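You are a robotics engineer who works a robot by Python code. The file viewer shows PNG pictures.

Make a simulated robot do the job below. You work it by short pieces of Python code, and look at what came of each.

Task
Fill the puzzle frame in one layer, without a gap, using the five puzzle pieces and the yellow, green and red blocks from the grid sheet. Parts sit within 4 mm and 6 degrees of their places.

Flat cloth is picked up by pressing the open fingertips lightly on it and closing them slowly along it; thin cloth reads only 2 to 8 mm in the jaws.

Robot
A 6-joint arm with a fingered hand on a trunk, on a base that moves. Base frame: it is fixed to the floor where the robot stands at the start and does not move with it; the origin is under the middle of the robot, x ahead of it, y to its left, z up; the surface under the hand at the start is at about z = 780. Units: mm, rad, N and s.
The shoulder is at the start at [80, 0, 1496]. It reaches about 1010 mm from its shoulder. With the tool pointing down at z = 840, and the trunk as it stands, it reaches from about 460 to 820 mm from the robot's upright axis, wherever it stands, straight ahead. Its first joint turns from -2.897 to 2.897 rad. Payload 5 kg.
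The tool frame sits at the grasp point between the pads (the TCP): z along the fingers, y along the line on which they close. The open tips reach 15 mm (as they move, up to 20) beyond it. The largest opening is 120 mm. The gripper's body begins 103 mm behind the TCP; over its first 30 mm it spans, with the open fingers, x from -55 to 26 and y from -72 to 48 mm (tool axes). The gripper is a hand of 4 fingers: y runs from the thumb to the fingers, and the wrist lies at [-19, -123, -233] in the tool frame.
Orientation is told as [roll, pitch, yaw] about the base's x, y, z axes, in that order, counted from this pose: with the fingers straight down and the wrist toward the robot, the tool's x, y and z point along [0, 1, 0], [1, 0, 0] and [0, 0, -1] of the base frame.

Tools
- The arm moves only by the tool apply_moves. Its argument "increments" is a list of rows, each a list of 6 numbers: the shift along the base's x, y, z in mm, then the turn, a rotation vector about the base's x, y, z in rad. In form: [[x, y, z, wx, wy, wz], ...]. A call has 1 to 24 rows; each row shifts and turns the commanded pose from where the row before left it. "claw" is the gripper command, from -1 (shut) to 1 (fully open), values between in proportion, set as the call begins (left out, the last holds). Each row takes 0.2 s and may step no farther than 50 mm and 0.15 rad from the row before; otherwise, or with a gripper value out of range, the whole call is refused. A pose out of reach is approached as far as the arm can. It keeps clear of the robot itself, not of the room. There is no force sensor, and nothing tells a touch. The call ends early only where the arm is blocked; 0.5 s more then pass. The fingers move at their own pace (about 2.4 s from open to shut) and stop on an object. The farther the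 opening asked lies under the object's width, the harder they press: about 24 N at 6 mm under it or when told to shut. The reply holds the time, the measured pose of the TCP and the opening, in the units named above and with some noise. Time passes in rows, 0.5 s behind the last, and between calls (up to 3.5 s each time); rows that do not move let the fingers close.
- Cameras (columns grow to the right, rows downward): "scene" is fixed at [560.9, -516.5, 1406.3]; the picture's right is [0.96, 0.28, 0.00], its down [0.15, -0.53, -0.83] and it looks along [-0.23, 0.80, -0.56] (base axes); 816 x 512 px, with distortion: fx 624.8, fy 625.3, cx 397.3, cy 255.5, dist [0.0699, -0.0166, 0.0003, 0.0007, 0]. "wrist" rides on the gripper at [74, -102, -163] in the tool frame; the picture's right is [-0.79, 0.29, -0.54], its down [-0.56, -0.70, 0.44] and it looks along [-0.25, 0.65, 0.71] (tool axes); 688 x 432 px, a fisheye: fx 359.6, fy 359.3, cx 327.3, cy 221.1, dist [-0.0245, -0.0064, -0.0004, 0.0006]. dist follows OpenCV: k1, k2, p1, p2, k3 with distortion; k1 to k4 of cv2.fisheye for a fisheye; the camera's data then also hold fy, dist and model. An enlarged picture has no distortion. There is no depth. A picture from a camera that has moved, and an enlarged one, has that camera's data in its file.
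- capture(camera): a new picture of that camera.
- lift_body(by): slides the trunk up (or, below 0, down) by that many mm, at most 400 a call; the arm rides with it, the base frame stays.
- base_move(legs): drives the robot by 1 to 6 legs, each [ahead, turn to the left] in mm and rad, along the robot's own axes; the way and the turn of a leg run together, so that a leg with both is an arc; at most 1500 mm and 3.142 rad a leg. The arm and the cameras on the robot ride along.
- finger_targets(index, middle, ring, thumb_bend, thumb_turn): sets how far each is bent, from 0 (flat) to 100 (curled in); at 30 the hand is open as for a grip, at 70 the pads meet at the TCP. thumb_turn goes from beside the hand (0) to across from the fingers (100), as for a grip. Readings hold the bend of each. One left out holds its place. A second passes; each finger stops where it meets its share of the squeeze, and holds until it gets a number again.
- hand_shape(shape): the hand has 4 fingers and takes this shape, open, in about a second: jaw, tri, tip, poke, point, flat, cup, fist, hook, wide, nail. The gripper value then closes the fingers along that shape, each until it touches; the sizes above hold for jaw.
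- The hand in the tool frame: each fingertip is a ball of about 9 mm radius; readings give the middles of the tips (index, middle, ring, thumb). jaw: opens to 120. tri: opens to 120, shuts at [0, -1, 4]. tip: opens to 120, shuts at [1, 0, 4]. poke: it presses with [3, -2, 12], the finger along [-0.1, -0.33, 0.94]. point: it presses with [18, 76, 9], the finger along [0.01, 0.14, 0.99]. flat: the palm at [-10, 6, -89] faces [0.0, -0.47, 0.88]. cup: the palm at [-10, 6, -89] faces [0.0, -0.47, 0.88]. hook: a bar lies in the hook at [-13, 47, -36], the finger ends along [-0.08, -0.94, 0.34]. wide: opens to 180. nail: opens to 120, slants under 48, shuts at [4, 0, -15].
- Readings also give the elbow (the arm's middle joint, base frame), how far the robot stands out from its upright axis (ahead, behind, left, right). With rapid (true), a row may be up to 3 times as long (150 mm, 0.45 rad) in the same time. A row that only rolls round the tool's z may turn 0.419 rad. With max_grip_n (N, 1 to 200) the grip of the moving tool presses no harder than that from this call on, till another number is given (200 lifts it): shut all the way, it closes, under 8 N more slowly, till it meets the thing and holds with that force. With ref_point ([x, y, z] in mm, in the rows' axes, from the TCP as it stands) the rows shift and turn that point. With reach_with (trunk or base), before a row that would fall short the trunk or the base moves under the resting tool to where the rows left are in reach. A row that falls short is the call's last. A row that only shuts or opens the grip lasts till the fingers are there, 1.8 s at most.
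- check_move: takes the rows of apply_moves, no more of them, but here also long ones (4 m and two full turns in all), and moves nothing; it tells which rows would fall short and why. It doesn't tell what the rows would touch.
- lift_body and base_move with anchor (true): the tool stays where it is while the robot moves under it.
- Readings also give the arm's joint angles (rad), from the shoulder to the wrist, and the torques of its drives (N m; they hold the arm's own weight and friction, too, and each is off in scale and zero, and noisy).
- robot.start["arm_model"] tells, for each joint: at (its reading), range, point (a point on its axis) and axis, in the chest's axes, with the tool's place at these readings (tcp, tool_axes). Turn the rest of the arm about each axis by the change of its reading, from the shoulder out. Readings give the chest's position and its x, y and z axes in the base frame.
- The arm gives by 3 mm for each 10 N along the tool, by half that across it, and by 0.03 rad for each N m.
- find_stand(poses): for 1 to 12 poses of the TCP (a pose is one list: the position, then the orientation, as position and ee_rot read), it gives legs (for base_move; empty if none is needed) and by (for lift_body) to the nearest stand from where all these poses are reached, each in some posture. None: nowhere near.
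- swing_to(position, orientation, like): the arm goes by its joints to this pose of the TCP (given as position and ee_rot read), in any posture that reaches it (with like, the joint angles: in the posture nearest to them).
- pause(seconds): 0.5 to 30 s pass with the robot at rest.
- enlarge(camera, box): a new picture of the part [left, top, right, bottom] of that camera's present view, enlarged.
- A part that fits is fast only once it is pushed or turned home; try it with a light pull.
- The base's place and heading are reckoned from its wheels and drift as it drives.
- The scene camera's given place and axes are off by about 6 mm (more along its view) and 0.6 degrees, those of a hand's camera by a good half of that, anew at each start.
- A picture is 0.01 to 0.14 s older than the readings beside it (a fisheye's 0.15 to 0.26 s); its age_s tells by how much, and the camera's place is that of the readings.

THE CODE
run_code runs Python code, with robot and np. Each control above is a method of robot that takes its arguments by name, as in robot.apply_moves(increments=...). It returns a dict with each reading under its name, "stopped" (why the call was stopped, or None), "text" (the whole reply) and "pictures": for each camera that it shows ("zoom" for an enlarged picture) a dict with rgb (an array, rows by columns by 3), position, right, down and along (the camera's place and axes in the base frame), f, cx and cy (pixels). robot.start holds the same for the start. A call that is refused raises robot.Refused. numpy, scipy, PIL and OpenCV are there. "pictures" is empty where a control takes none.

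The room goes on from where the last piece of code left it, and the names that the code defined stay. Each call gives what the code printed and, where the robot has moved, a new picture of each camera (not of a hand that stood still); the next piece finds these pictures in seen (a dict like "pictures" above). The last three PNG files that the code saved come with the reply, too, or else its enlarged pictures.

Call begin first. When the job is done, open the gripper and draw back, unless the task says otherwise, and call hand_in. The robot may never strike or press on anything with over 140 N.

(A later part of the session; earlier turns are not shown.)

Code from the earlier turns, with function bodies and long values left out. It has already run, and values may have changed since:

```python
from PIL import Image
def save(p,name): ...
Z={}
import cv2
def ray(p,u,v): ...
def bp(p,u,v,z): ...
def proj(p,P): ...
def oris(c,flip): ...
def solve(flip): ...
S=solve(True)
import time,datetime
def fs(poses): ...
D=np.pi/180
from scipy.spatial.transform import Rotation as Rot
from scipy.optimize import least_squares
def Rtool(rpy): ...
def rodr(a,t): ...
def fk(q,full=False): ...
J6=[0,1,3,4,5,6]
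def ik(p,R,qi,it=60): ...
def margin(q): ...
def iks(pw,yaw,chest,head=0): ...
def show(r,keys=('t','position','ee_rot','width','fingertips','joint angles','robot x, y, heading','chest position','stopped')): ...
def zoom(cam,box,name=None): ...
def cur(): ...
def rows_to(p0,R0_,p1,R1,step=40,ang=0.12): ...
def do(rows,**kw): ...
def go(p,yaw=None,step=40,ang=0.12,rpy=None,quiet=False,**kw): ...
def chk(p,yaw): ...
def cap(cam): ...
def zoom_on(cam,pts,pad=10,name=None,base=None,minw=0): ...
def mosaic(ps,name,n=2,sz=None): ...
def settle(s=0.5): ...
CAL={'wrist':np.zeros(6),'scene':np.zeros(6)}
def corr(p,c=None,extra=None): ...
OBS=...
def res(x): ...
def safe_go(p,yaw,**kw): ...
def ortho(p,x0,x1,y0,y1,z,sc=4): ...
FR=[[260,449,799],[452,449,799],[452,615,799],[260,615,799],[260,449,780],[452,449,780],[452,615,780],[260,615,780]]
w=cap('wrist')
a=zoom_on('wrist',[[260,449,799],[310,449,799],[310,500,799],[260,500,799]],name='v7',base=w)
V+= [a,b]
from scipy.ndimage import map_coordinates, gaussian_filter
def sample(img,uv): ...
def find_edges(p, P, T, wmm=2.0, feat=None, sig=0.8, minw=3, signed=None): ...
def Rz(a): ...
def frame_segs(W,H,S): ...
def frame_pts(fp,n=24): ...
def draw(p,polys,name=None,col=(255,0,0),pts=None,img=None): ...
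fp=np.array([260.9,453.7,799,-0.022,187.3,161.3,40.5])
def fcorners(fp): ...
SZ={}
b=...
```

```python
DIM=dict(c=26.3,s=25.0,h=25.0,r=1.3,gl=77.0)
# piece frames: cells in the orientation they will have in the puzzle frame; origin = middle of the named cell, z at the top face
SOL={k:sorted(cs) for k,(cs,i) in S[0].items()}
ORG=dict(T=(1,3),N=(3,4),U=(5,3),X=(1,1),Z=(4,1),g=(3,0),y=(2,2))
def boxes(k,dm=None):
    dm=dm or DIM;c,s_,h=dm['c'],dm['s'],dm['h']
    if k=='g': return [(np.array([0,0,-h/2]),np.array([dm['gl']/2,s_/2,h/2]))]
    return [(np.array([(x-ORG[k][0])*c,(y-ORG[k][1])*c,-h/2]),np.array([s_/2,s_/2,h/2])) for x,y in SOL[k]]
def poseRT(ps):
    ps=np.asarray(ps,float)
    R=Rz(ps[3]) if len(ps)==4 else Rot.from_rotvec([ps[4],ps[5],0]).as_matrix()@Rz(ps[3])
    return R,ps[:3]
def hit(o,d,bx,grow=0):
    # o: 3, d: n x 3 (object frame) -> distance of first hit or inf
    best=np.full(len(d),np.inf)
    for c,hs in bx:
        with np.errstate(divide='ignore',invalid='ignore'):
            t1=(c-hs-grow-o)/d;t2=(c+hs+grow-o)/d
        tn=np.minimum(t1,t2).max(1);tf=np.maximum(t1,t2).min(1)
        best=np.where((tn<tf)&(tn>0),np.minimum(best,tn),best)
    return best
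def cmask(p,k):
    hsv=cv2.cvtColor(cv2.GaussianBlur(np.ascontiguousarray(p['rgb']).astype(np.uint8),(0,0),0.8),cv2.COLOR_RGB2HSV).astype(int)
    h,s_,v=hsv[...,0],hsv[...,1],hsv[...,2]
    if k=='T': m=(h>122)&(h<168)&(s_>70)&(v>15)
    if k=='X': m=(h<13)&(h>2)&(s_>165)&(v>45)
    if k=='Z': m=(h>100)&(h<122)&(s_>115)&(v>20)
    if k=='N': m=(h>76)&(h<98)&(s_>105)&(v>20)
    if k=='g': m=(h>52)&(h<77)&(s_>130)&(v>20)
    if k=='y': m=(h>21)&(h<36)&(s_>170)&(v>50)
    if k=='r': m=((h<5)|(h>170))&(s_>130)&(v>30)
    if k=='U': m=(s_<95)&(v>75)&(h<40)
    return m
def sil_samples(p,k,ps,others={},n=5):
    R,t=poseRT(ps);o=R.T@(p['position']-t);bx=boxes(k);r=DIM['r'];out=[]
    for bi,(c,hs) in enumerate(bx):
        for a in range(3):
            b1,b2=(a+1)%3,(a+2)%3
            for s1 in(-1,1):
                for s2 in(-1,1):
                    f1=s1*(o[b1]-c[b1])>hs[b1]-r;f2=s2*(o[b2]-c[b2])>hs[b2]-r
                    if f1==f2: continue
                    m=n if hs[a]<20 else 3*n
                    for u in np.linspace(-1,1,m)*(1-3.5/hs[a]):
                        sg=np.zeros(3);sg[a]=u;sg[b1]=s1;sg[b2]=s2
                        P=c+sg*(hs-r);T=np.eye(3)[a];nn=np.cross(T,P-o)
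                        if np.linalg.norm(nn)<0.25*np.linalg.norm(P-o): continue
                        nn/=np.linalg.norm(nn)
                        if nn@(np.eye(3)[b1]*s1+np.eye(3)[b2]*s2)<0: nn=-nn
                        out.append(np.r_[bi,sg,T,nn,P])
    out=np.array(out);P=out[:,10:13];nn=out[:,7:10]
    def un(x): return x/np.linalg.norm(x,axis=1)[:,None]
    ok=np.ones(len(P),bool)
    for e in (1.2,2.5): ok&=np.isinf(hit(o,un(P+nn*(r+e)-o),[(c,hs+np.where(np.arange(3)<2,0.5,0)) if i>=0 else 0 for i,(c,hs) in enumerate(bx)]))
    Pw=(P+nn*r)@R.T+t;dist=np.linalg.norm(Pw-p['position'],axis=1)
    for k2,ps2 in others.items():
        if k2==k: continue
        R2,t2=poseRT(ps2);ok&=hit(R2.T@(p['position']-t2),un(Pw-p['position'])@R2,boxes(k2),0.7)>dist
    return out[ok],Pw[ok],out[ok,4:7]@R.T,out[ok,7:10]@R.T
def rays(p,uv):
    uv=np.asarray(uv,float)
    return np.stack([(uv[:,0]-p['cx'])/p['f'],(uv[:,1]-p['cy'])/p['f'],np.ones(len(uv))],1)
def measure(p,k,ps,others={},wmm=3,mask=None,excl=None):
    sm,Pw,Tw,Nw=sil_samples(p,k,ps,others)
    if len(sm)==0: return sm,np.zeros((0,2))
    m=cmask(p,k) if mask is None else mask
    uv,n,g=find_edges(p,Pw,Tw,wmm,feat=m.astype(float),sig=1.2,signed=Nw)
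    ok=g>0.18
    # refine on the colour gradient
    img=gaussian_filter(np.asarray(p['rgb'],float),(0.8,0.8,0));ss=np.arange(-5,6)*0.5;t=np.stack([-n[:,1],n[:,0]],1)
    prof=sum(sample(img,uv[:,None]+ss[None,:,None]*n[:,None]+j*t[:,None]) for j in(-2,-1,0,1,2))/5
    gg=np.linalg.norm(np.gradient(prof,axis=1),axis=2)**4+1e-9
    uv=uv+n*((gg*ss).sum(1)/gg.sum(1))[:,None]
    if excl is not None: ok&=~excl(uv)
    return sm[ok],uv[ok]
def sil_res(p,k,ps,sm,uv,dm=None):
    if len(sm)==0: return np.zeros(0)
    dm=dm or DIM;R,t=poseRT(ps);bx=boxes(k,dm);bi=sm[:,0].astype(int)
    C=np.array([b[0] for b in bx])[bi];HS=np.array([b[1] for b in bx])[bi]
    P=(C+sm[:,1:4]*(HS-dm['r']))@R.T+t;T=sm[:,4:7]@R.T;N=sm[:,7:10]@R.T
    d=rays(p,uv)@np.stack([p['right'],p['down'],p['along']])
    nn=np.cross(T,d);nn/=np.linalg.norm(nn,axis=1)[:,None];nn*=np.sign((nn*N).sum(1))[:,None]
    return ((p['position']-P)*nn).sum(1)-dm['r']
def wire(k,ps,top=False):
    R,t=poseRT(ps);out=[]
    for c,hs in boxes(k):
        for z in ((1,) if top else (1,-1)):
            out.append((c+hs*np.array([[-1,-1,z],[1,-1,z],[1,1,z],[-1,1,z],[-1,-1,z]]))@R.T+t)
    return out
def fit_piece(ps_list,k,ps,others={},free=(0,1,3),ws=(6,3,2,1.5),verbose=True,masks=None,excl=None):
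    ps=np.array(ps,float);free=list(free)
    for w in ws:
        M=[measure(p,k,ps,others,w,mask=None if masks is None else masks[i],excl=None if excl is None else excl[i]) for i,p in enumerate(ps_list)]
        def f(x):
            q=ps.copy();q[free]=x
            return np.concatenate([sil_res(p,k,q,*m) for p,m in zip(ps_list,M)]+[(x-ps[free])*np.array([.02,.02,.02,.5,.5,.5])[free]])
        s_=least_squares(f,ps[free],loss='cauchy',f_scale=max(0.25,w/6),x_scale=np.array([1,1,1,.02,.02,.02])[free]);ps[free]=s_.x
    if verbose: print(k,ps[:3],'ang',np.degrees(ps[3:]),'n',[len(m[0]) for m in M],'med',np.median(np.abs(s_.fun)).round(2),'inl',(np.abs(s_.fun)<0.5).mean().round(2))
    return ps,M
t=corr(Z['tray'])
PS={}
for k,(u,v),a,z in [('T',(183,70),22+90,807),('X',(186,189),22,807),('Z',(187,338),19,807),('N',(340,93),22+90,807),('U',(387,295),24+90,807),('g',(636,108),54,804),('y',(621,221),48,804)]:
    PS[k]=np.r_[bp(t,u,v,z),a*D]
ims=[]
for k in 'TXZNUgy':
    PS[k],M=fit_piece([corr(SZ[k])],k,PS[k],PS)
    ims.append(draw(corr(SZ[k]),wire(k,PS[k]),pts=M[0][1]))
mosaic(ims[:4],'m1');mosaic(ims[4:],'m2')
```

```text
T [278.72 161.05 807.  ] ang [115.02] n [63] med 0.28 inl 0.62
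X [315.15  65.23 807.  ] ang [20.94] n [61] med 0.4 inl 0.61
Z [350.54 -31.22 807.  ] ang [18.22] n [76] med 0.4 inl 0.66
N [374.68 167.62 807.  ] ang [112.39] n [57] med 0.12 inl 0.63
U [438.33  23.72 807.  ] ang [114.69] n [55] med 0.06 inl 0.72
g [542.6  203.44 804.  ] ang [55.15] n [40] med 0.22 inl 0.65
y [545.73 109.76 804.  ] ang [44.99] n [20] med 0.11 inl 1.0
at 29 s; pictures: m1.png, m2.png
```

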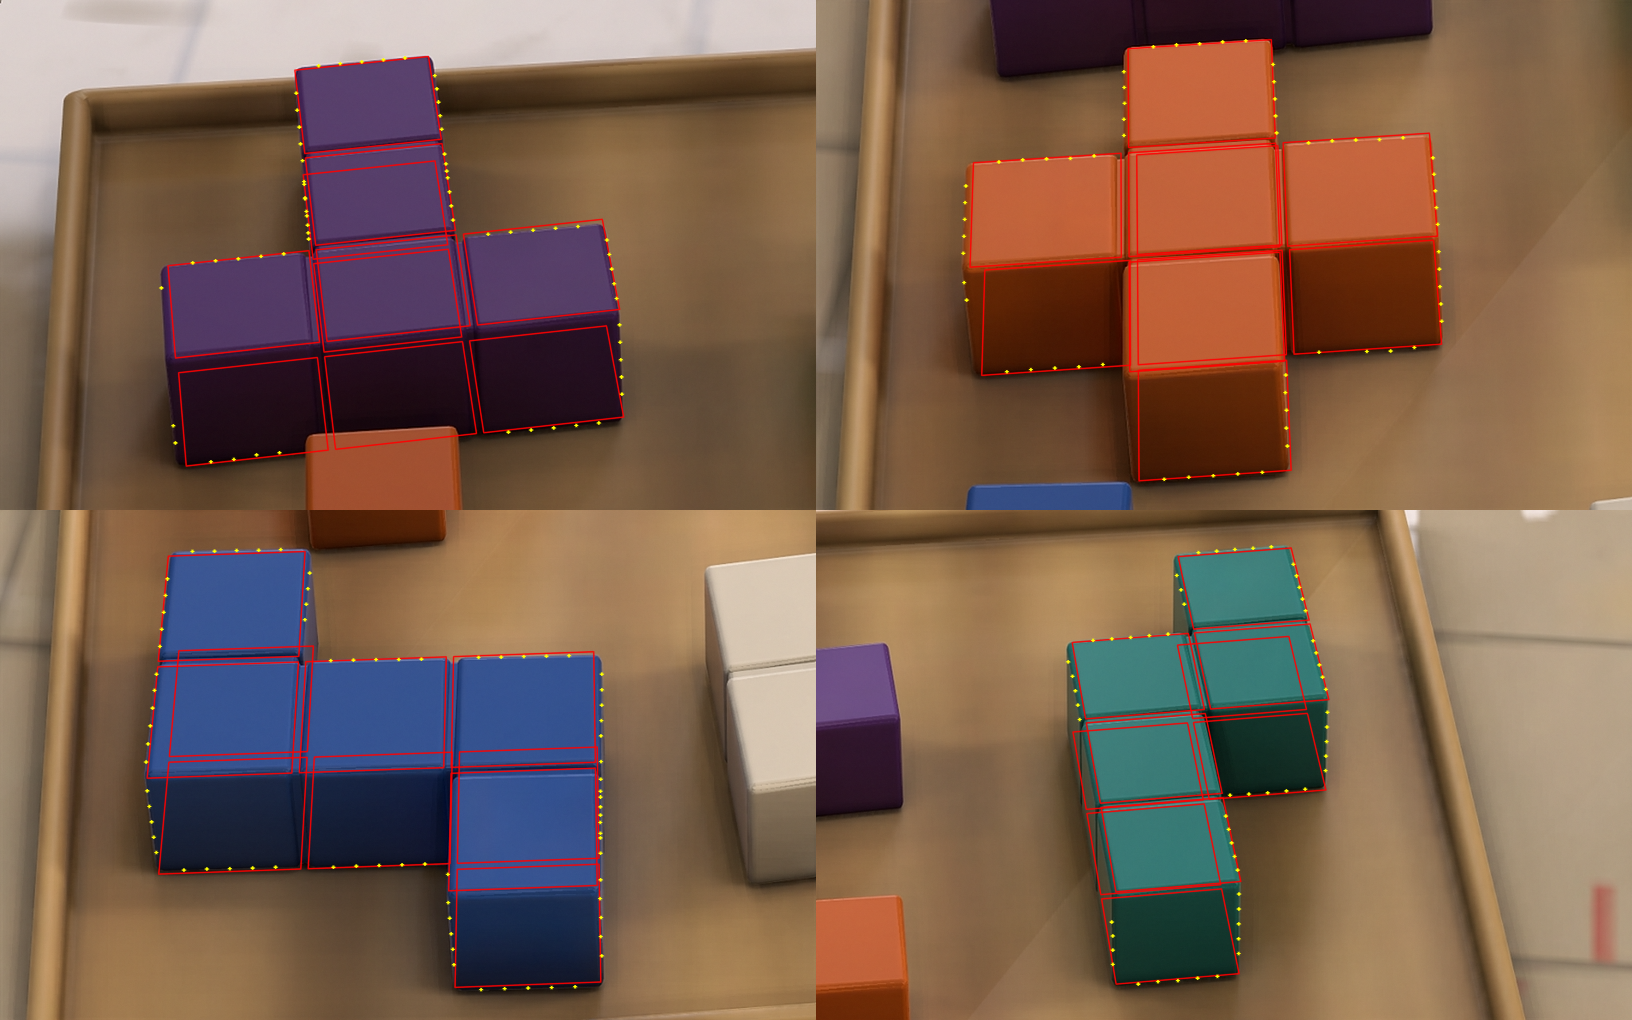

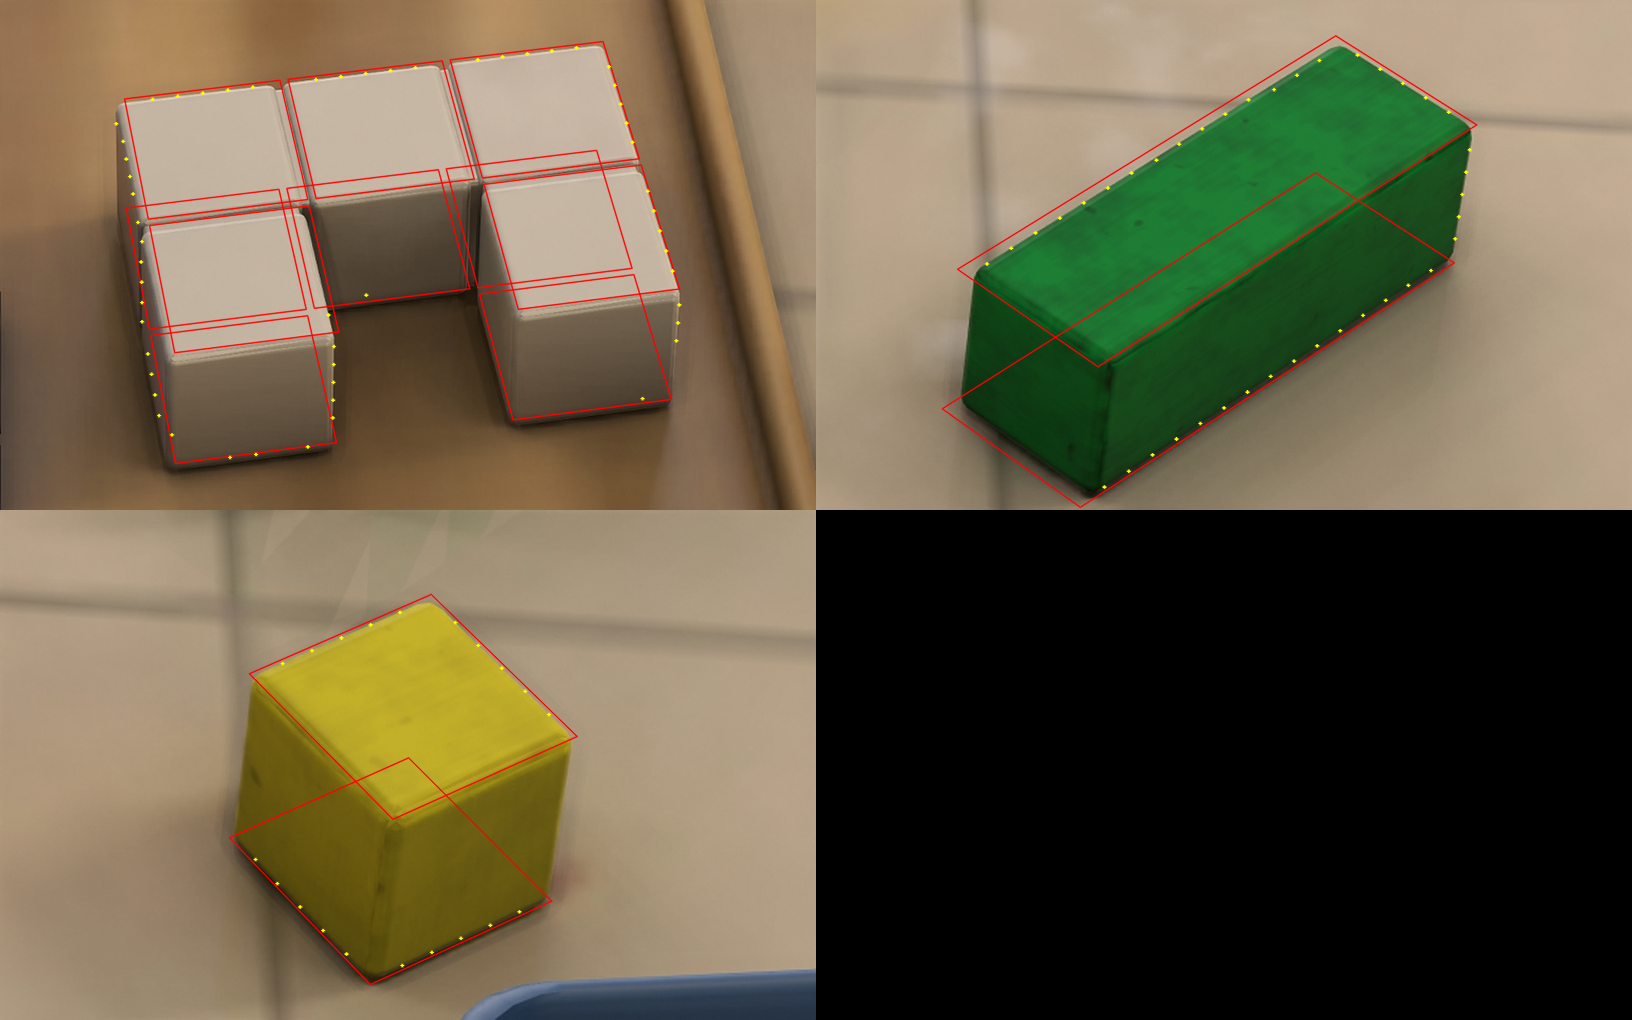

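```python
import inspect
def sil_samples(p,k,ps,others={},n=5):
    R,t=poseRT(ps);o=R.T@(p['position']-t);bx=boxes(k);r=DIM['r'];out=[]
    for bi,(c,hs) in enumerate(bx):
        for a in range(3):
            b1,b2=(a+1)%3,(a+2)%3
            for s1 in(-1,1):
                for s2 in(-1,1):
                    f1=s1*(o[b1]-c[b1])>hs[b1]-r;f2=s2*(o[b2]-c[b2])>hs[b2]-r
                    if f1==f2: continue
                    m=n if hs[a]<20 else 3*n
                    for u in np.linspace(-1,1,m)*(1-3.5/hs[a]):
                        sg=np.zeros(3);sg[a]=u;sg[b1]=s1;sg[b2]=s2
                        P=c+sg*(hs-r);T=np.eye(3)[a];nn=np.cross(T,P-o)
                        if np.linalg.norm(nn)<0.25*np.linalg.norm(P-o): continue
                        nn/=np.linalg.norm(nn)
                        if nn@(np.eye(3)[b1]*s1+np.eye(3)[b2]*s2)<0: nn=-nn
                        out.append(np.r_[bi,sg,T,nn,P])
    out=np.array(out);P=out[:,10:13];nn=out[:,7:10]
    def un(x): return x/np.linalg.norm(x,axis=1)[:,None]
    ok=np.ones(len(P),bool)
    for e in (0.7,1.5,2.5,4): ok&=np.isinf(hit(o,un(P+nn*(r+e)-o),bx))
    for i,b in enumerate(bx):
        ok&=np.isinf(hit(o,un(P+nn*(r+0.2)-o),[(b[0],b[1]-0.6)]))|(out[:,0]==i)
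    Pw=(P+nn*r)@R.T+t;dist=np.linalg.norm(Pw-p['position'],axis=1)
    for k2,ps2 in others.items():
        if k2==k: continue
        R2,t2=poseRT(ps2);ok&=hit(R2.T@(p['position']-t2),un(Pw-p['position'])@R2,boxes(k2),0.7)>dist
    return out[ok],Pw[ok],out[ok,4:7]@R.T,out[ok,7:10]@R.T
DIM.update(c=26.7,s=25.3,gl=75.5)
Z['wf']['grp']='w0'
for i in range(6): V[i]['grp']='g%d'%i
fviews=[Z['frame'],Z['wf'],V[0],V[1],V[2],V[6],V[7],V[8]]
pviews=[(SZ[k],k) for k in 'TXZNUgy']+[(V[i],k) for i in(3,4) for k in 'TXZNUgy' if not(i==3 and k=='Z')]
grps=['w0','g0','g1','g2','g3','g4','g6']
EX={g:np.zeros(6) for g in grps}
def vc(p,cal=None,ex=None):
    cal=cal or CAL;ex=ex or EX
    return corr(p,cal[p['cam']],ex.get(p.get('grp')))
def line_res(p,P,T,uv):
    d=rays(p,uv)@np.stack([p['right'],p['down'],p['along']]);nn=np.cross(T,d);nn/=np.linalg.norm(nn,axis=1)[:,None]
    return ((p['position']-P)*nn).sum(1)
KS='TXZNUgy';zt,zg=807.,804.
def pack(): return np.r_[CAL['wrist'],CAL['scene'],fp,DIM['c'],DIM['s'],DIM['h'],DIM['gl'],zt,zg,np.concatenate([PS[k][[0,1,3]] for k in KS]),np.concatenate([EX[g] for g in grps])]
def unpack(x):
    cal=dict(wrist=x[:6],scene=x[6:12]);f_=x[12:19];dm=dict(DIM,c=x[19],s=x[20],h=x[21],gl=x[22])
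    ps={k:np.array([x[25+3*i],x[26+3*i],x[24] if k in 'gy' else x[23],x[27+3*i]]) for i,k in enumerate(KS)}
    ex={g:x[46+6*i:52+6*i] for i,g in enumerate(grps)}
    return cal,f_,dm,ps,ex
for w in (3,2,1.5,1.2):
    FM=[]
    for p in fviews:
        P_,T_,ID=frame_pts(fp);uv,n,g=find_edges(vc(p),P_,T_,min(w,1.5),minw=2.5);FM.append((g>4,uv))
    PM=[measure(vc(p),k,PS[k],PS,w) for p,k in pviews]
    def f(x):
        cal,f_,dm,ps,ex=unpack(x);P_,T_,ID=frame_pts(f_);r=[]
        for p,(ok,uv) in zip(fviews,FM): r.append(line_res(vc(p,cal,ex),P_[ok],T_[ok],uv[ok])/0.2/2)
        for (p,k),m in zip(pviews,PM): r.append(sil_res(vc(p,cal,ex),k,ps[k],*m,dm=dm)/0.2/2)
        r=np.concatenate(r);r=np.sign(r)*np.sqrt(np.log1p((r*2)**2))/2
        return np.concatenate([r,x[:12]/np.array([3,3,3,5,5,5,5,5,8,10,10,10]),x[46:]/np.tile([.4,.4,.4,1.5,1.5,1.5],len(grps))])
    s=least_squares(f,pack(),x_scale='jac',max_nfev=15)
    CAL,fp,DIM,PS,EX=unpack(s.x);zt,zg=s.x[23:25]
print(CAL,fp,np.degrees(fp[3]),DIM,zt,zg,sep='\n')
for k in KS: print(k,PS[k][:3],np.degrees(PS[k][3]))
for g in grps: print(g,EX[g])
P_,T_,ID=frame_pts(fp)
print([np.median(np.abs(line_res(vc(p),P_[ok],T_[ok],uv[ok]))).round(2) for p,(ok,uv) in zip(fviews,FM)])
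print([(k,len(m[0]),np.median(np.abs(sil_res(vc(p),k,PS[k],*m))).round(2)) for (p,k),m in zip(pviews,PM)])
mosaic([draw(vc(SZ[k]),wire(k,PS[k]),pts=PM[i][1]) for i,k in enumerate('TXZN')],'m1')
draw(vc(V[4]),sum([wire(k,PS[k],True) for k in KS],[]),'m2');
```

```text
{'wrist': array([-1.73, -1.44, -1.45, -2.09, -1.86,  5.36]), 'scene': array([-1.53,  0.75,  7.12, 10.47, -3.08,  6.96])}
[260.51 454.24 800.27  -0.03 188.03 161.33  40.36]
-1.4415602546961106
{'c': np.float64(26.72463638022159), 's': np.float64(25.474071151237577), 'h': np.float64(25.583058731972688), 'r': 1.3, 'gl': np.float64(74.68536092038966)}
809.3692536429984
803.7962865728902
T [278.79 160.5  809.37] 114.01809487070628
X [314.79  64.67 809.37] 20.507392561755246
Z [350.67 -31.33 809.37] 17.125681688975423
N [374.2  167.08 809.37] 112.61616048678819
U [438.    22.51 809.37] 114.70028606493268
g [543.89 206.12 803.8 ] 56.3159602189978
y [545.82 111.27 803.8 ] 45.23669175904878
w0 [-0.29  0.19  0.61  0.07 -0.92 -0.46]
g0 [-0.15 -0.02  0.01 -1.23 -0.73  0.95]
g1 [ 0.53 -0.25 -0.58  1.44  0.8  -0.03]
g2 [-0.09 -0.01 -0.2   0.27 -1.08 -0.34]
g3 [ 0.17 -0.04  0.15  0.24  2.08 -0.67]
g4 [ 0.12  0.24  0.04 -0.86  0.43  0.41]
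g6 [-0.32 -0.15 -0.05 -0.12 -0.74  0.63]
[np.float64(0.03), np.float64(0.07), np.float64(0.07), np.float64(0.06), np.float64(0.05), np.float64(0.11), np.float64(0.12), np.float64(0.06)]
[('T', 72, np.float64(0.11)), ('X', 63, np.float64(0.1)), ('Z', 74, np.float64(0.06)), ('N', 51, np.float64(0.04)), ('U', 47, np.float64(0.06)), ('g', 39, np.float64(0.4)), ('y', 30, np.float64(0.28)), ('T', 70, np.float64(0.14)), ('X', 74, np.float64(0.24)), ('N', 78, np.float64(0.11)), ('U', 60, np.float64(0.09)), ('g', 49, np.float64(0.29)), ('y', 30, np.float64(0.21)), ('T', 61, np.float64(0.12)), ('X', 67, np.float64(0.15)), ('Z', 52, np.float64(0.08)), ('N', 55, np.float64(0.08)), ('U', 62, np.float64(0.11)), ('g', 22, np.float64(0.11)), ('y', 26, np.float64(0.09))]
at 29 s; pictures: m1.png, m2.png
```

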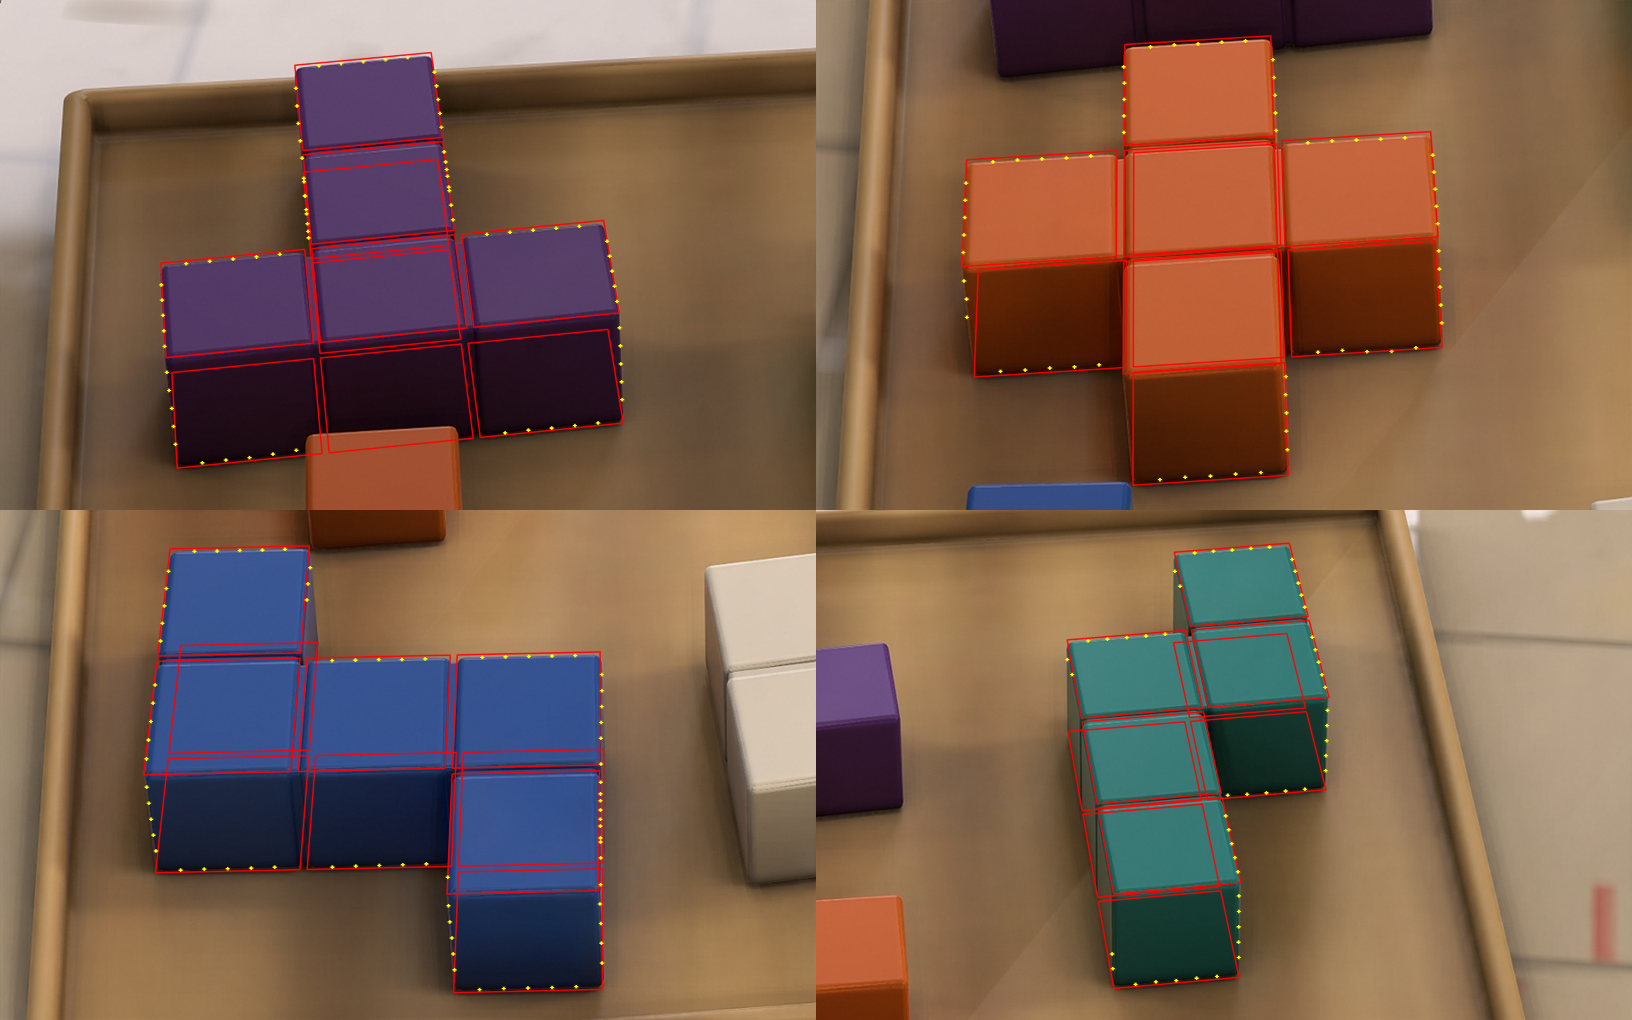

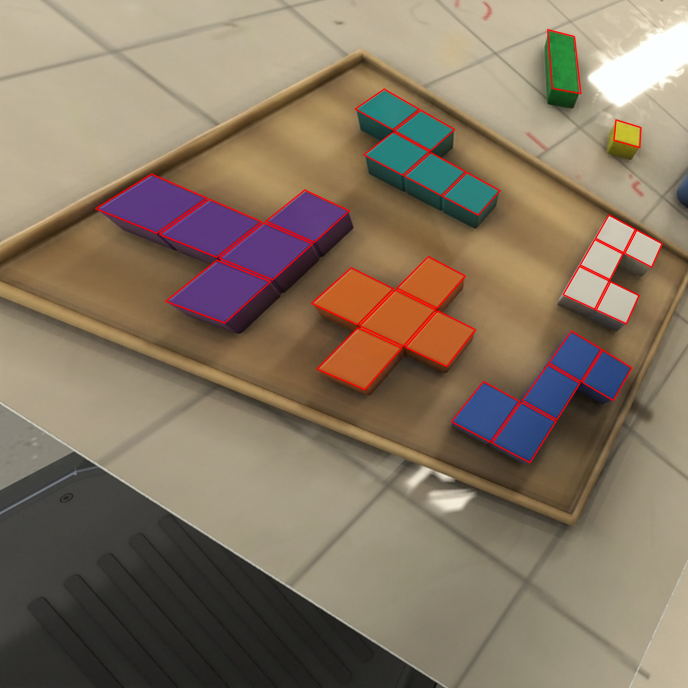

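```python
def fortho(p,x0,x1,y0,y1,dz=0,sc=10,fp_=None,grid=5):
    f_=fp if fp_ is None else fp_
    xs=np.arange(x0,x1,1/sc);ys=np.arange(y1,y0,-1/sc);XX,YY=np.meshgrid(xs,ys)
    P=np.stack([XX.ravel(),YY.ravel(),np.full(XX.size,dz)],1)@Rz(f_[3]).T+f_[:3]
    uv=proj(p,P).astype(np.float32)
    im=cv2.remap(np.ascontiguousarray(p['rgb']).astype(np.uint8),uv[:,0].reshape(XX.shape),uv[:,1].reshape(XX.shape),cv2.INTER_CUBIC)
    if grid:
        for x in range(int(np.ceil(x0/grid))*grid,int(x1),grid):
            u=int(round((x-x0)*sc));cv2.line(im,(u,0),(u,12),(255,0,0),1);cv2.putText(im,str(x),(u-8,25),0,0.35,(255,0,0))
        for y in range(int(np.ceil(y0/grid))*grid,int(y1),grid):
            v=int(round((y1-y)*sc));cv2.line(im,(0,v),(12,v),(255,0,0),1);cv2.putText(im,str(y),(14,v+4),0,0.35,(255,0,0))
    return im
mosaic([fortho(vc(V[7]),-5,65,-5,65),fortho(vc(V[8]),125,195,95,165)],'m1')
def tri(obs):
    A=np.zeros((3,3));b=np.zeros(3)
    for p,uv in obs:
        o,d=ray(p,*uv);M=np.eye(3)-np.outer(d,d);A+=M;b+=M@o
    return np.linalg.solve(A,b)
def toF(P,f_=None):
    f_=fp if f_ is None else f_
    return (np.asarray(P)-f_[:3])@Rz(f_[3])
def fromF(P,f_=None):
    f_=fp if f_ is None else f_
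    return np.asarray(P,float)@Rz(f_[3]).T+f_[:3]
for uv in [(428,319),(453,286)]:
    print([toF(bp(vc(V[8]),*uv,fp[2]+dz)) for dz in (-2,-3,-12,-14,-15,-16)])
print([toF(bp(vc(Z['frame']),80,350,fp[2]+dz)) for dz in (-16,-18,-20)],[toF(bp(vc(Z['frame']),80,336,fp[2]+dz)) for dz in (-12,-14,-16)])
```

```text
[array([169.28, 143.87,  -2.  ]), array([169.84, 144.23,  -3.  ]), array([174.85, 147.41, -12.  ]), array([175.96, 148.12, -14.  ]), array([176.52, 148.48, -15.  ]), array([177.08, 148.83, -16.  ])]
[array([174.3 , 147.58,  -2.  ]), array([174.88, 147.95,  -3.  ]), array([180.08, 151.27, -12.  ]), array([181.24, 152.01, -14.  ]), array([181.81, 152.38, -15.  ]), array([182.39, 152.75, -16.  ])]
[array([  1.58,  -3.47, -16.  ]), array([  0.54,  -0.37, -18.  ]), array([ -0.5 ,   2.72, -20.  ])] [array([  0.86,  -1.09, -12.  ]), array([ -0.18,   2.03, -14.  ]), array([ -1.23,   5.15, -16.  ])]
at 29 s; pictures: m1.png
```

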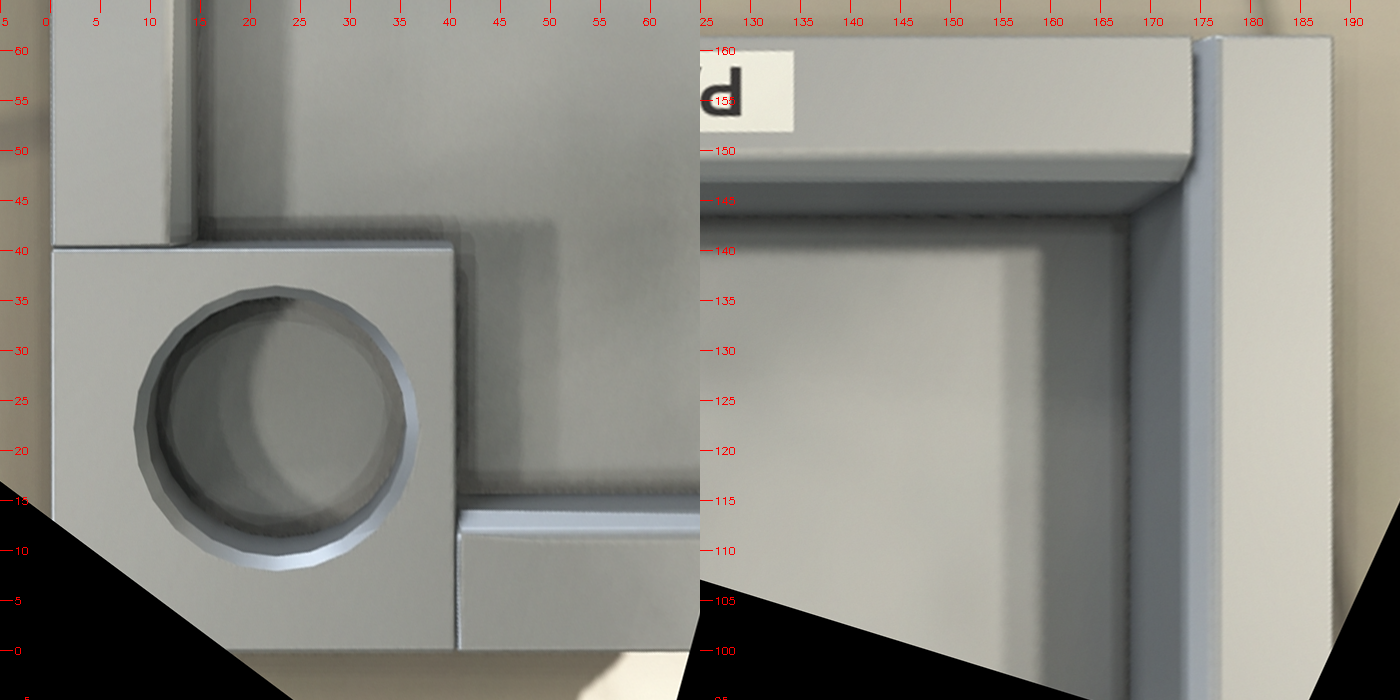

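```python
CP=26.67
def cellW(x,y,dz=13.5,f_=None): return fromF([14+CP*(x+.5),14+CP*(y+.5),dz],f_)
need=dict(Up=((438,22),25),Ul=(cellW(4.7,3)[:2],-91),Np=((385,155),23),Nl=(cellW(3,3.5)[:2],-91),Tp=((290,138),24),Tl=(cellW(0.2,3)[:2],-91),
 Xp=((315,65),21),Xl=(cellW(1,1)[:2],-1),Zp=((350,-31),17),Zl=(cellW(4,1)[:2],-1),gp=((544,206),56),gl=(cellW(3,0)[:2],-1))
def score(ch,head=0):
    out={}
    for k,(xy,yaw) in need.items():
        m=9
        for z in (808,860):
            Rh=Rz(head);p=Rh.T@(np.array([*xy,z])-ch);a=-np.arctan2(p[1],p[0]-80)
            rel=yaw*D-head+a
            q=ik(p,Rh.T@Rtool([0,0,yaw*D]),[a,0.3,0,1.5,0.4*rel,-1.3,-rel])
            m=min(m,-1 if q is None or q[5]>0 else min(margin(q),q[3]-0.25,q[1]+0.25))
        out[k]=m
    return out
t0=time.time();res_=[]
for x in (0,-75,-150):
  for y in (150,250,350,450):
    for z in (1400,1450,1500,1550):
        o=score(np.array([x,y,z]));res_.append((min(o.values()),x,y,z,min(o,key=o.get)))
res_.sort(reverse=True);print(*res_[:12],sep='\n');print(time.time()-t0)
print(score(np.array(res_[0][1:4])))
```

```text
(np.float64(-0.09819924312987094), -75, 350, 1550, 'Xl')
(np.float64(-0.11017945157083275), -75, 250, 1500, 'Tl')
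(np.float64(-0.136196068940432), -75, 350, 1500, 'Tl')
(np.float64(-0.15959875684789204), 0, 250, 1550, 'Tp')
(np.float64(-0.16742668759398516), -150, 350, 1450, 'Tl')
(np.float64(-0.1964284755904222), 0, 250, 1500, 'Tl')
(np.float64(-0.21858515245303906), -75, 450, 1450, 'Xl')
(np.float64(-0.22963815683260835), 0, 350, 1550, 'Xl')
(np.float64(-0.24749202826077044), -75, 250, 1450, 'Tl')
(np.float64(-0.2497624458638178), 0, 350, 1500, 'Xl')
(np.float64(-0.26441033420827376), -150, 250, 1400, 'Tl')
(np.float64(-0.26443596041551753), -75, 350, 1450, 'Tl')
8.362647294998169
{'Up': np.float64(0.4860621374451486), 'Ul': np.float64(0.17009097229469328), 'Np': np.float64(0.254232901915654), 'Nl': np.float64(0.09991863713260862), 'Tp': np.float64(0.14157659302909908), 'Tl': np.float64(-0.00011123036559768096), 'Xp': np.float64(0.31226397688577195), 'Xl': np.float64(-0.09819924312987094), 'Zp': np.float64(0.5621134032338049), 'Zl': np.float64(0.06377576001313331), 'gp': np.float64(0.08826410949429941), 'gl': np.float64(-0.02321471097772071)}
at 29 s; pictures: none, as the robot has not moved
```

```python
def pcell(k,x,y,ps=None):
    R,t=poseRT(PS[k] if ps is None else ps);return R@np.array([(x-ORG[k][0])*CP,(y-ORG[k][1])*CP,0])+t
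GR=dict(U=(5,3),T=(1,3),N=(2,3.8),X=(1,1),Z=(4,1),g=(3,0),y=(2,2))
need={}
for k,c in GR.items():
    need[k+'p']=(pcell(k,*c)[:2],np.degrees(PS[k][3]));need[k+'l']=(cellW(*c)[:2],-1.4)
def qs(ch,xy,yaw,z,head=0):
    Rh=Rz(head);p=Rh.T@(np.array([*xy,z])-ch);a=-np.arctan2(p[1],p[0]-80);rel=yaw*D-head+a
    return ik(p,Rh.T@Rtool([0,0,yaw*D]),[a,0.3,0,1.5,0.4*rel,-1.3,-rel])
for ch in [(0,0,1496),(0,0,1550),(-100,0,1496),(-100,0,1450)]:
    print(ch)
    for k,(xy,yaw) in need.items():
        o=[qs(np.array(ch),xy,yaw,z) for z in(808,870)]
        print('  ',k,*[None if q is None else '%s m%.2f'%(q[J6],margin(q)) for q in o])
def chkpath(way):
    p0,Rc=cur();rows=[]
    for p,yaw in way:
        R1=Rot.from_euler('xyz',[0,0,yaw*D]);rows.append([float(x) for x in np.r_[np.array(p)-p0,(R1*Rc.inv()).as_rotvec()]]);p0=np.array(p,float);Rc=R1
    return robot.check_move(increments=rows)['text'].split('\n')[0]
for k in 'UTNXZgy':
    xy,yaw=need[k+'p'];print(k,chkpath([((500,250,880),30),((500,xy[1],870),yaw),((*xy,870),yaw),((*xy,808),yaw)]))
```

```text
(0, 0, 1496)
   Up [ 0.19  0.15  1.37  0.54 -1.88 -2.12] m0.13 [ 0.19  0.13  1.57  0.58 -2.04 -2.01] m-0.03
   Ul [-1.18  0.66  0.54 -0.7  -1.06  1.52] m0.51 [-1.18  0.56  0.92 -0.63 -1.28  1.33] m0.72
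   Tp [-0.21 -0.26  1.79  0.63 -1.67 -1.76] m0.34 [-0.21 -0.27  1.98  0.65 -1.81 -1.65] m0.20
   Tl [-1.36  0.52  0.8  -0.67 -1.26  1.58] m0.74 [-1.36  0.46  1.08 -0.64 -1.44  1.44] m0.56
   Np [-0.1  -0.    1.55  0.62 -1.72 -1.82] m0.28 [-0.1  -0.01  1.74  0.65 -1.87 -1.71] m0.14
   Nl [-1.33  0.65  0.57 -0.69 -1.16  1.62] m0.54 [-1.33  0.55  0.94 -0.64 -1.37  1.44] m0.63
   Xp [-0.03 -0.61  2.    0.28 -0.79 -0.46] m0.54 [-0.03 -0.64  2.2   0.24 -0.95 -0.41] m0.37
   Xl [-1.35  0.34  1.1  -0.65 -1.34  1.49] m0.66 [-1.35  0.31  1.32 -0.63 -1.5   1.37] m0.51
   Zp [ 0.5  -0.48  1.94  0.52 -1.04 -0.97] m0.63 [ 0.5  -0.5   2.13  0.48 -1.19 -0.87] m0.43
   Zl [-1.2   0.41  0.99 -0.65 -1.22  1.39] m0.78 [-1.2   0.37  1.23 -0.61 -1.39  1.27] m0.62
   gp [-0.22  0.11  1.41  0.49 -1.08 -0.9 ] m0.93 [-0.22  0.1   1.6   0.45 -1.24 -0.81] m0.77
   gl [-1.23  0.3   1.15 -0.64 -1.29  1.38] m0.72 [-1.23  0.28  1.37 -0.61 -1.44  1.27] m0.56
   yp [-0.03  0.04  1.5   0.49 -1.09 -0.89] m0.92 [-0.03  0.03  1.69  0.45 -1.26 -0.8 ] m0.75
   yl [-1.31  0.44  0.93 -0.66 -1.27  1.5 ] m0.74 [-1.31  0.4   1.18 -0.63 -1.44  1.37] m0.57
(0, 0, 1550)
   Up [ 0.19  0.19  1.15  0.52 -1.73 -2.21] m0.28 [ 0.19  0.14  1.4   0.54 -1.9  -2.11] m0.11
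   Ul None [-1.18  0.64  0.61 -0.68 -1.1   1.48] m0.58
   Tp [-0.21 -0.23  1.6   0.63 -1.54 -1.85] m0.47 [-0.21 -0.26  1.81  0.63 -1.69 -1.75] m0.32
   Tl None [-1.36  0.51  0.85 -0.66 -1.29  1.56] m0.72
   Np [-0.1   0.03  1.35  0.61 -1.59 -1.92] m0.42 [-0.1  -0.    1.57  0.62 -1.74 -1.81] m0.26
   Nl None [-1.33  0.63  0.64 -0.68 -1.2   1.59] m0.60
   Xp [-0.03 -0.56  1.81  0.32 -0.66 -0.53] m0.59 [-0.03 -0.61  2.03  0.27 -0.81 -0.46] m0.54
   Xl [-1.35  0.4   0.82 -0.69 -1.18  1.63] m0.79 [-1.35  0.33  1.13 -0.65 -1.36  1.47] m0.64
   Zp [ 0.5  -0.44  1.75  0.57 -0.91 -1.06] m0.71 [ 0.5  -0.48  1.96  0.51 -1.06 -0.95] m0.60
   Zl [-1.2   0.5   0.67 -0.71 -1.04  1.55] m0.63 [-1.2   0.4   1.03 -0.64 -1.25  1.37] m0.76
   gp [-0.22  0.15  1.2   0.55 -0.93 -1.  ] m1.08 [-0.22  0.11  1.44  0.48 -1.1  -0.88] m0.91
   gl [-1.23  0.36  0.9  -0.68 -1.13  1.51] m0.86 [-1.23  0.3   1.18 -0.63 -1.31  1.37] m0.70
   yp [-0.03  0.07  1.3   0.54 -0.95 -0.99] m1.06 [-0.03  0.04  1.52  0.48 -1.11 -0.88] m0.89
   yl [-1.31  0.55  0.57 -0.73 -1.08  1.67] m0.54 [-1.31  0.43  0.97 -0.65 -1.3   1.48] m0.71
(-100, 0, 1496)
   Up [ 0.15  0.44  0.94  0.54 -1.75 -2.16] m0.26 [ 0.15  0.4   1.19  0.56 -1.92 -2.05] m0.08
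   Ul None [-1.04  0.77  0.52 -0.65 -1.05  1.32] m0.49
   Tp [-0.15 -0.02  1.56  0.63 -1.71 -1.8 ] m0.30 [-0.15 -0.02  1.75  0.65 -1.86 -1.69] m0.15
   Tl [-1.2   0.66  0.54 -0.7  -1.07  1.53] m0.51 [-1.2   0.56  0.92 -0.63 -1.29  1.34] m0.72
   Np [-0.08  0.26  1.21  0.61 -1.68 -1.88] m0.33 [-0.08  0.24  1.42  0.63 -1.83 -1.77] m0.17
   Nl None [-1.17  0.68  0.7  -0.65 -1.19  1.38] m0.66
   Xp [-0.02 -0.37  1.87  0.26 -0.9  -0.44] m0.69 [-0.02 -0.38  2.06  0.23 -1.08 -0.39] m0.50
   Xl [-1.16  0.44  0.94 -0.65 -1.19  1.38] m0.82 [-1.16  0.4   1.19 -0.61 -1.36  1.25] m0.65
   Zp [ 0.32 -0.25  1.79  0.42 -1.02 -0.75] m0.78 [ 0.32 -0.26  1.98  0.39 -1.19 -0.67] m0.59
   Zl [-1.03  0.58  0.7  -0.66 -1.03  1.33] m0.66 [-1.03  0.51  1.01 -0.59 -1.23  1.18] m0.78
   gp [-0.18  0.39  1.01  0.54 -1.   -1.01] m0.98 [-0.18  0.36  1.25  0.49 -1.17 -0.89] m0.83
   gl [-1.05  0.44  0.94 -0.63 -1.12  1.28] m0.88 [-1.05  0.4   1.19 -0.58 -1.3   1.15] m0.71
   yp [-0.02  0.31  1.14  0.51 -1.02 -0.94] m0.99 [-0.02  0.28  1.36  0.47 -1.19 -0.84] m0.82
   yl [-1.14  0.58  0.7  -0.67 -1.09  1.42] m0.66 [-1.14  0.51  1.01 -0.61 -1.29  1.27] m0.72
(-100, 0, 1450)
   Up [ 0.15  0.4   1.14  0.56 -1.88 -2.07] m0.13 [ 0.15  0.39  1.33  0.6  -2.04 -1.96] m-0.03
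   Ul [-1.04  0.86  0.29 -0.71 -0.94  1.43] m0.26 [-1.04  0.7   0.8  -0.59 -1.22  1.19] m0.77
   Tp [-0.15 -0.02  1.7   0.64 -1.82 -1.72] m0.19 [-0.15 -0.01  1.87  0.68 -1.96 -1.6 ] m0.05
   Tl [-1.2   0.58  0.85 -0.64 -1.24  1.38] m0.76 [-1.2   0.54  1.09 -0.61 -1.41  1.25] m0.59
   Np [-0.08  0.24  1.38  0.63 -1.79 -1.8 ] m0.21 [-0.08  0.25  1.55  0.66 -1.94 -1.68] m0.07
   Nl [-1.17  0.72  0.59 -0.67 -1.13  1.43] m0.55 [-1.17  0.64  0.91 -0.61 -1.33  1.27] m0.67
   Xp [-0.02 -0.38  2.02  0.24 -1.03 -0.4 ] m0.55 [-0.02 -0.37  2.19  0.22 -1.21 -0.36] m0.37
   Xl [-1.16  0.41  1.13 -0.61 -1.32  1.28] m0.69 [-1.16  0.4   1.33 -0.6  -1.47  1.17] m0.54
   Zp [ 0.32 -0.26  1.93  0.39 -1.15 -0.69] m0.63 [ 0.32 -0.25  2.1   0.37 -1.32 -0.61] m0.46
   Zl [-1.03  0.52  0.94 -0.6  -1.18  1.21] m0.83 [-1.03  0.5   1.17 -0.57 -1.35  1.09] m0.66
   gp [-0.18  0.36  1.2   0.5  -1.13 -0.92] m0.88 [-0.18  0.36  1.39  0.47 -1.29 -0.83] m0.71
   gl [-1.05  0.4   1.14 -0.59 -1.25  1.18] m0.75 [-1.05  0.39  1.33 -0.57 -1.41  1.08] m0.60
   yp [-0.02  0.29  1.31  0.48 -1.15 -0.87] m0.86 [-0.02  0.29  1.49  0.45 -1.31 -0.78] m0.70
   yl [-1.14  0.52  0.94 -0.62 -1.24  1.3 ] m0.77 [-1.14  0.5   1.17 -0.59 -1.4   1.18] m0.60
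U would fall short: row 3 (row 3: joint 5 at its end (1 is at the shoulder); short by 21.0 mm and 0.0 rad; another posture of the arm reaches the last pose; with reach_with the robot looks for a place from which the rows are in reach)
T every row is in reach
N every row is in reach
X would fall short: row 3, 4 (row 3: the arm would meet the robot's body; short by 133.0 mm and 0.0 rad; no clear posture reaches the last pose from here; it does with the base -200.0 mm ahead and 0.0 to the left; it does with the tool turned by [0.244, -0.105, 0.0] rad about the base axes; with reach_with the robot looks for a place from which the rows are in reach)
Z would fall short: row 3, 4 (row 3: the arm would meet the robot's body; short by 94.0 mm and 0.0 rad; no clear posture reaches the last pose from here; it does with the base 100.0 mm ahead and 0.0 to the left; it does with the tool turned by [-0.157, 0.506, 0.0] rad about the base axes; with reach_with the robot looks for a place from which the rows are in reach)
g every row is in reach
y every row is in reach
at 29 s; pictures: scene, wrist
```

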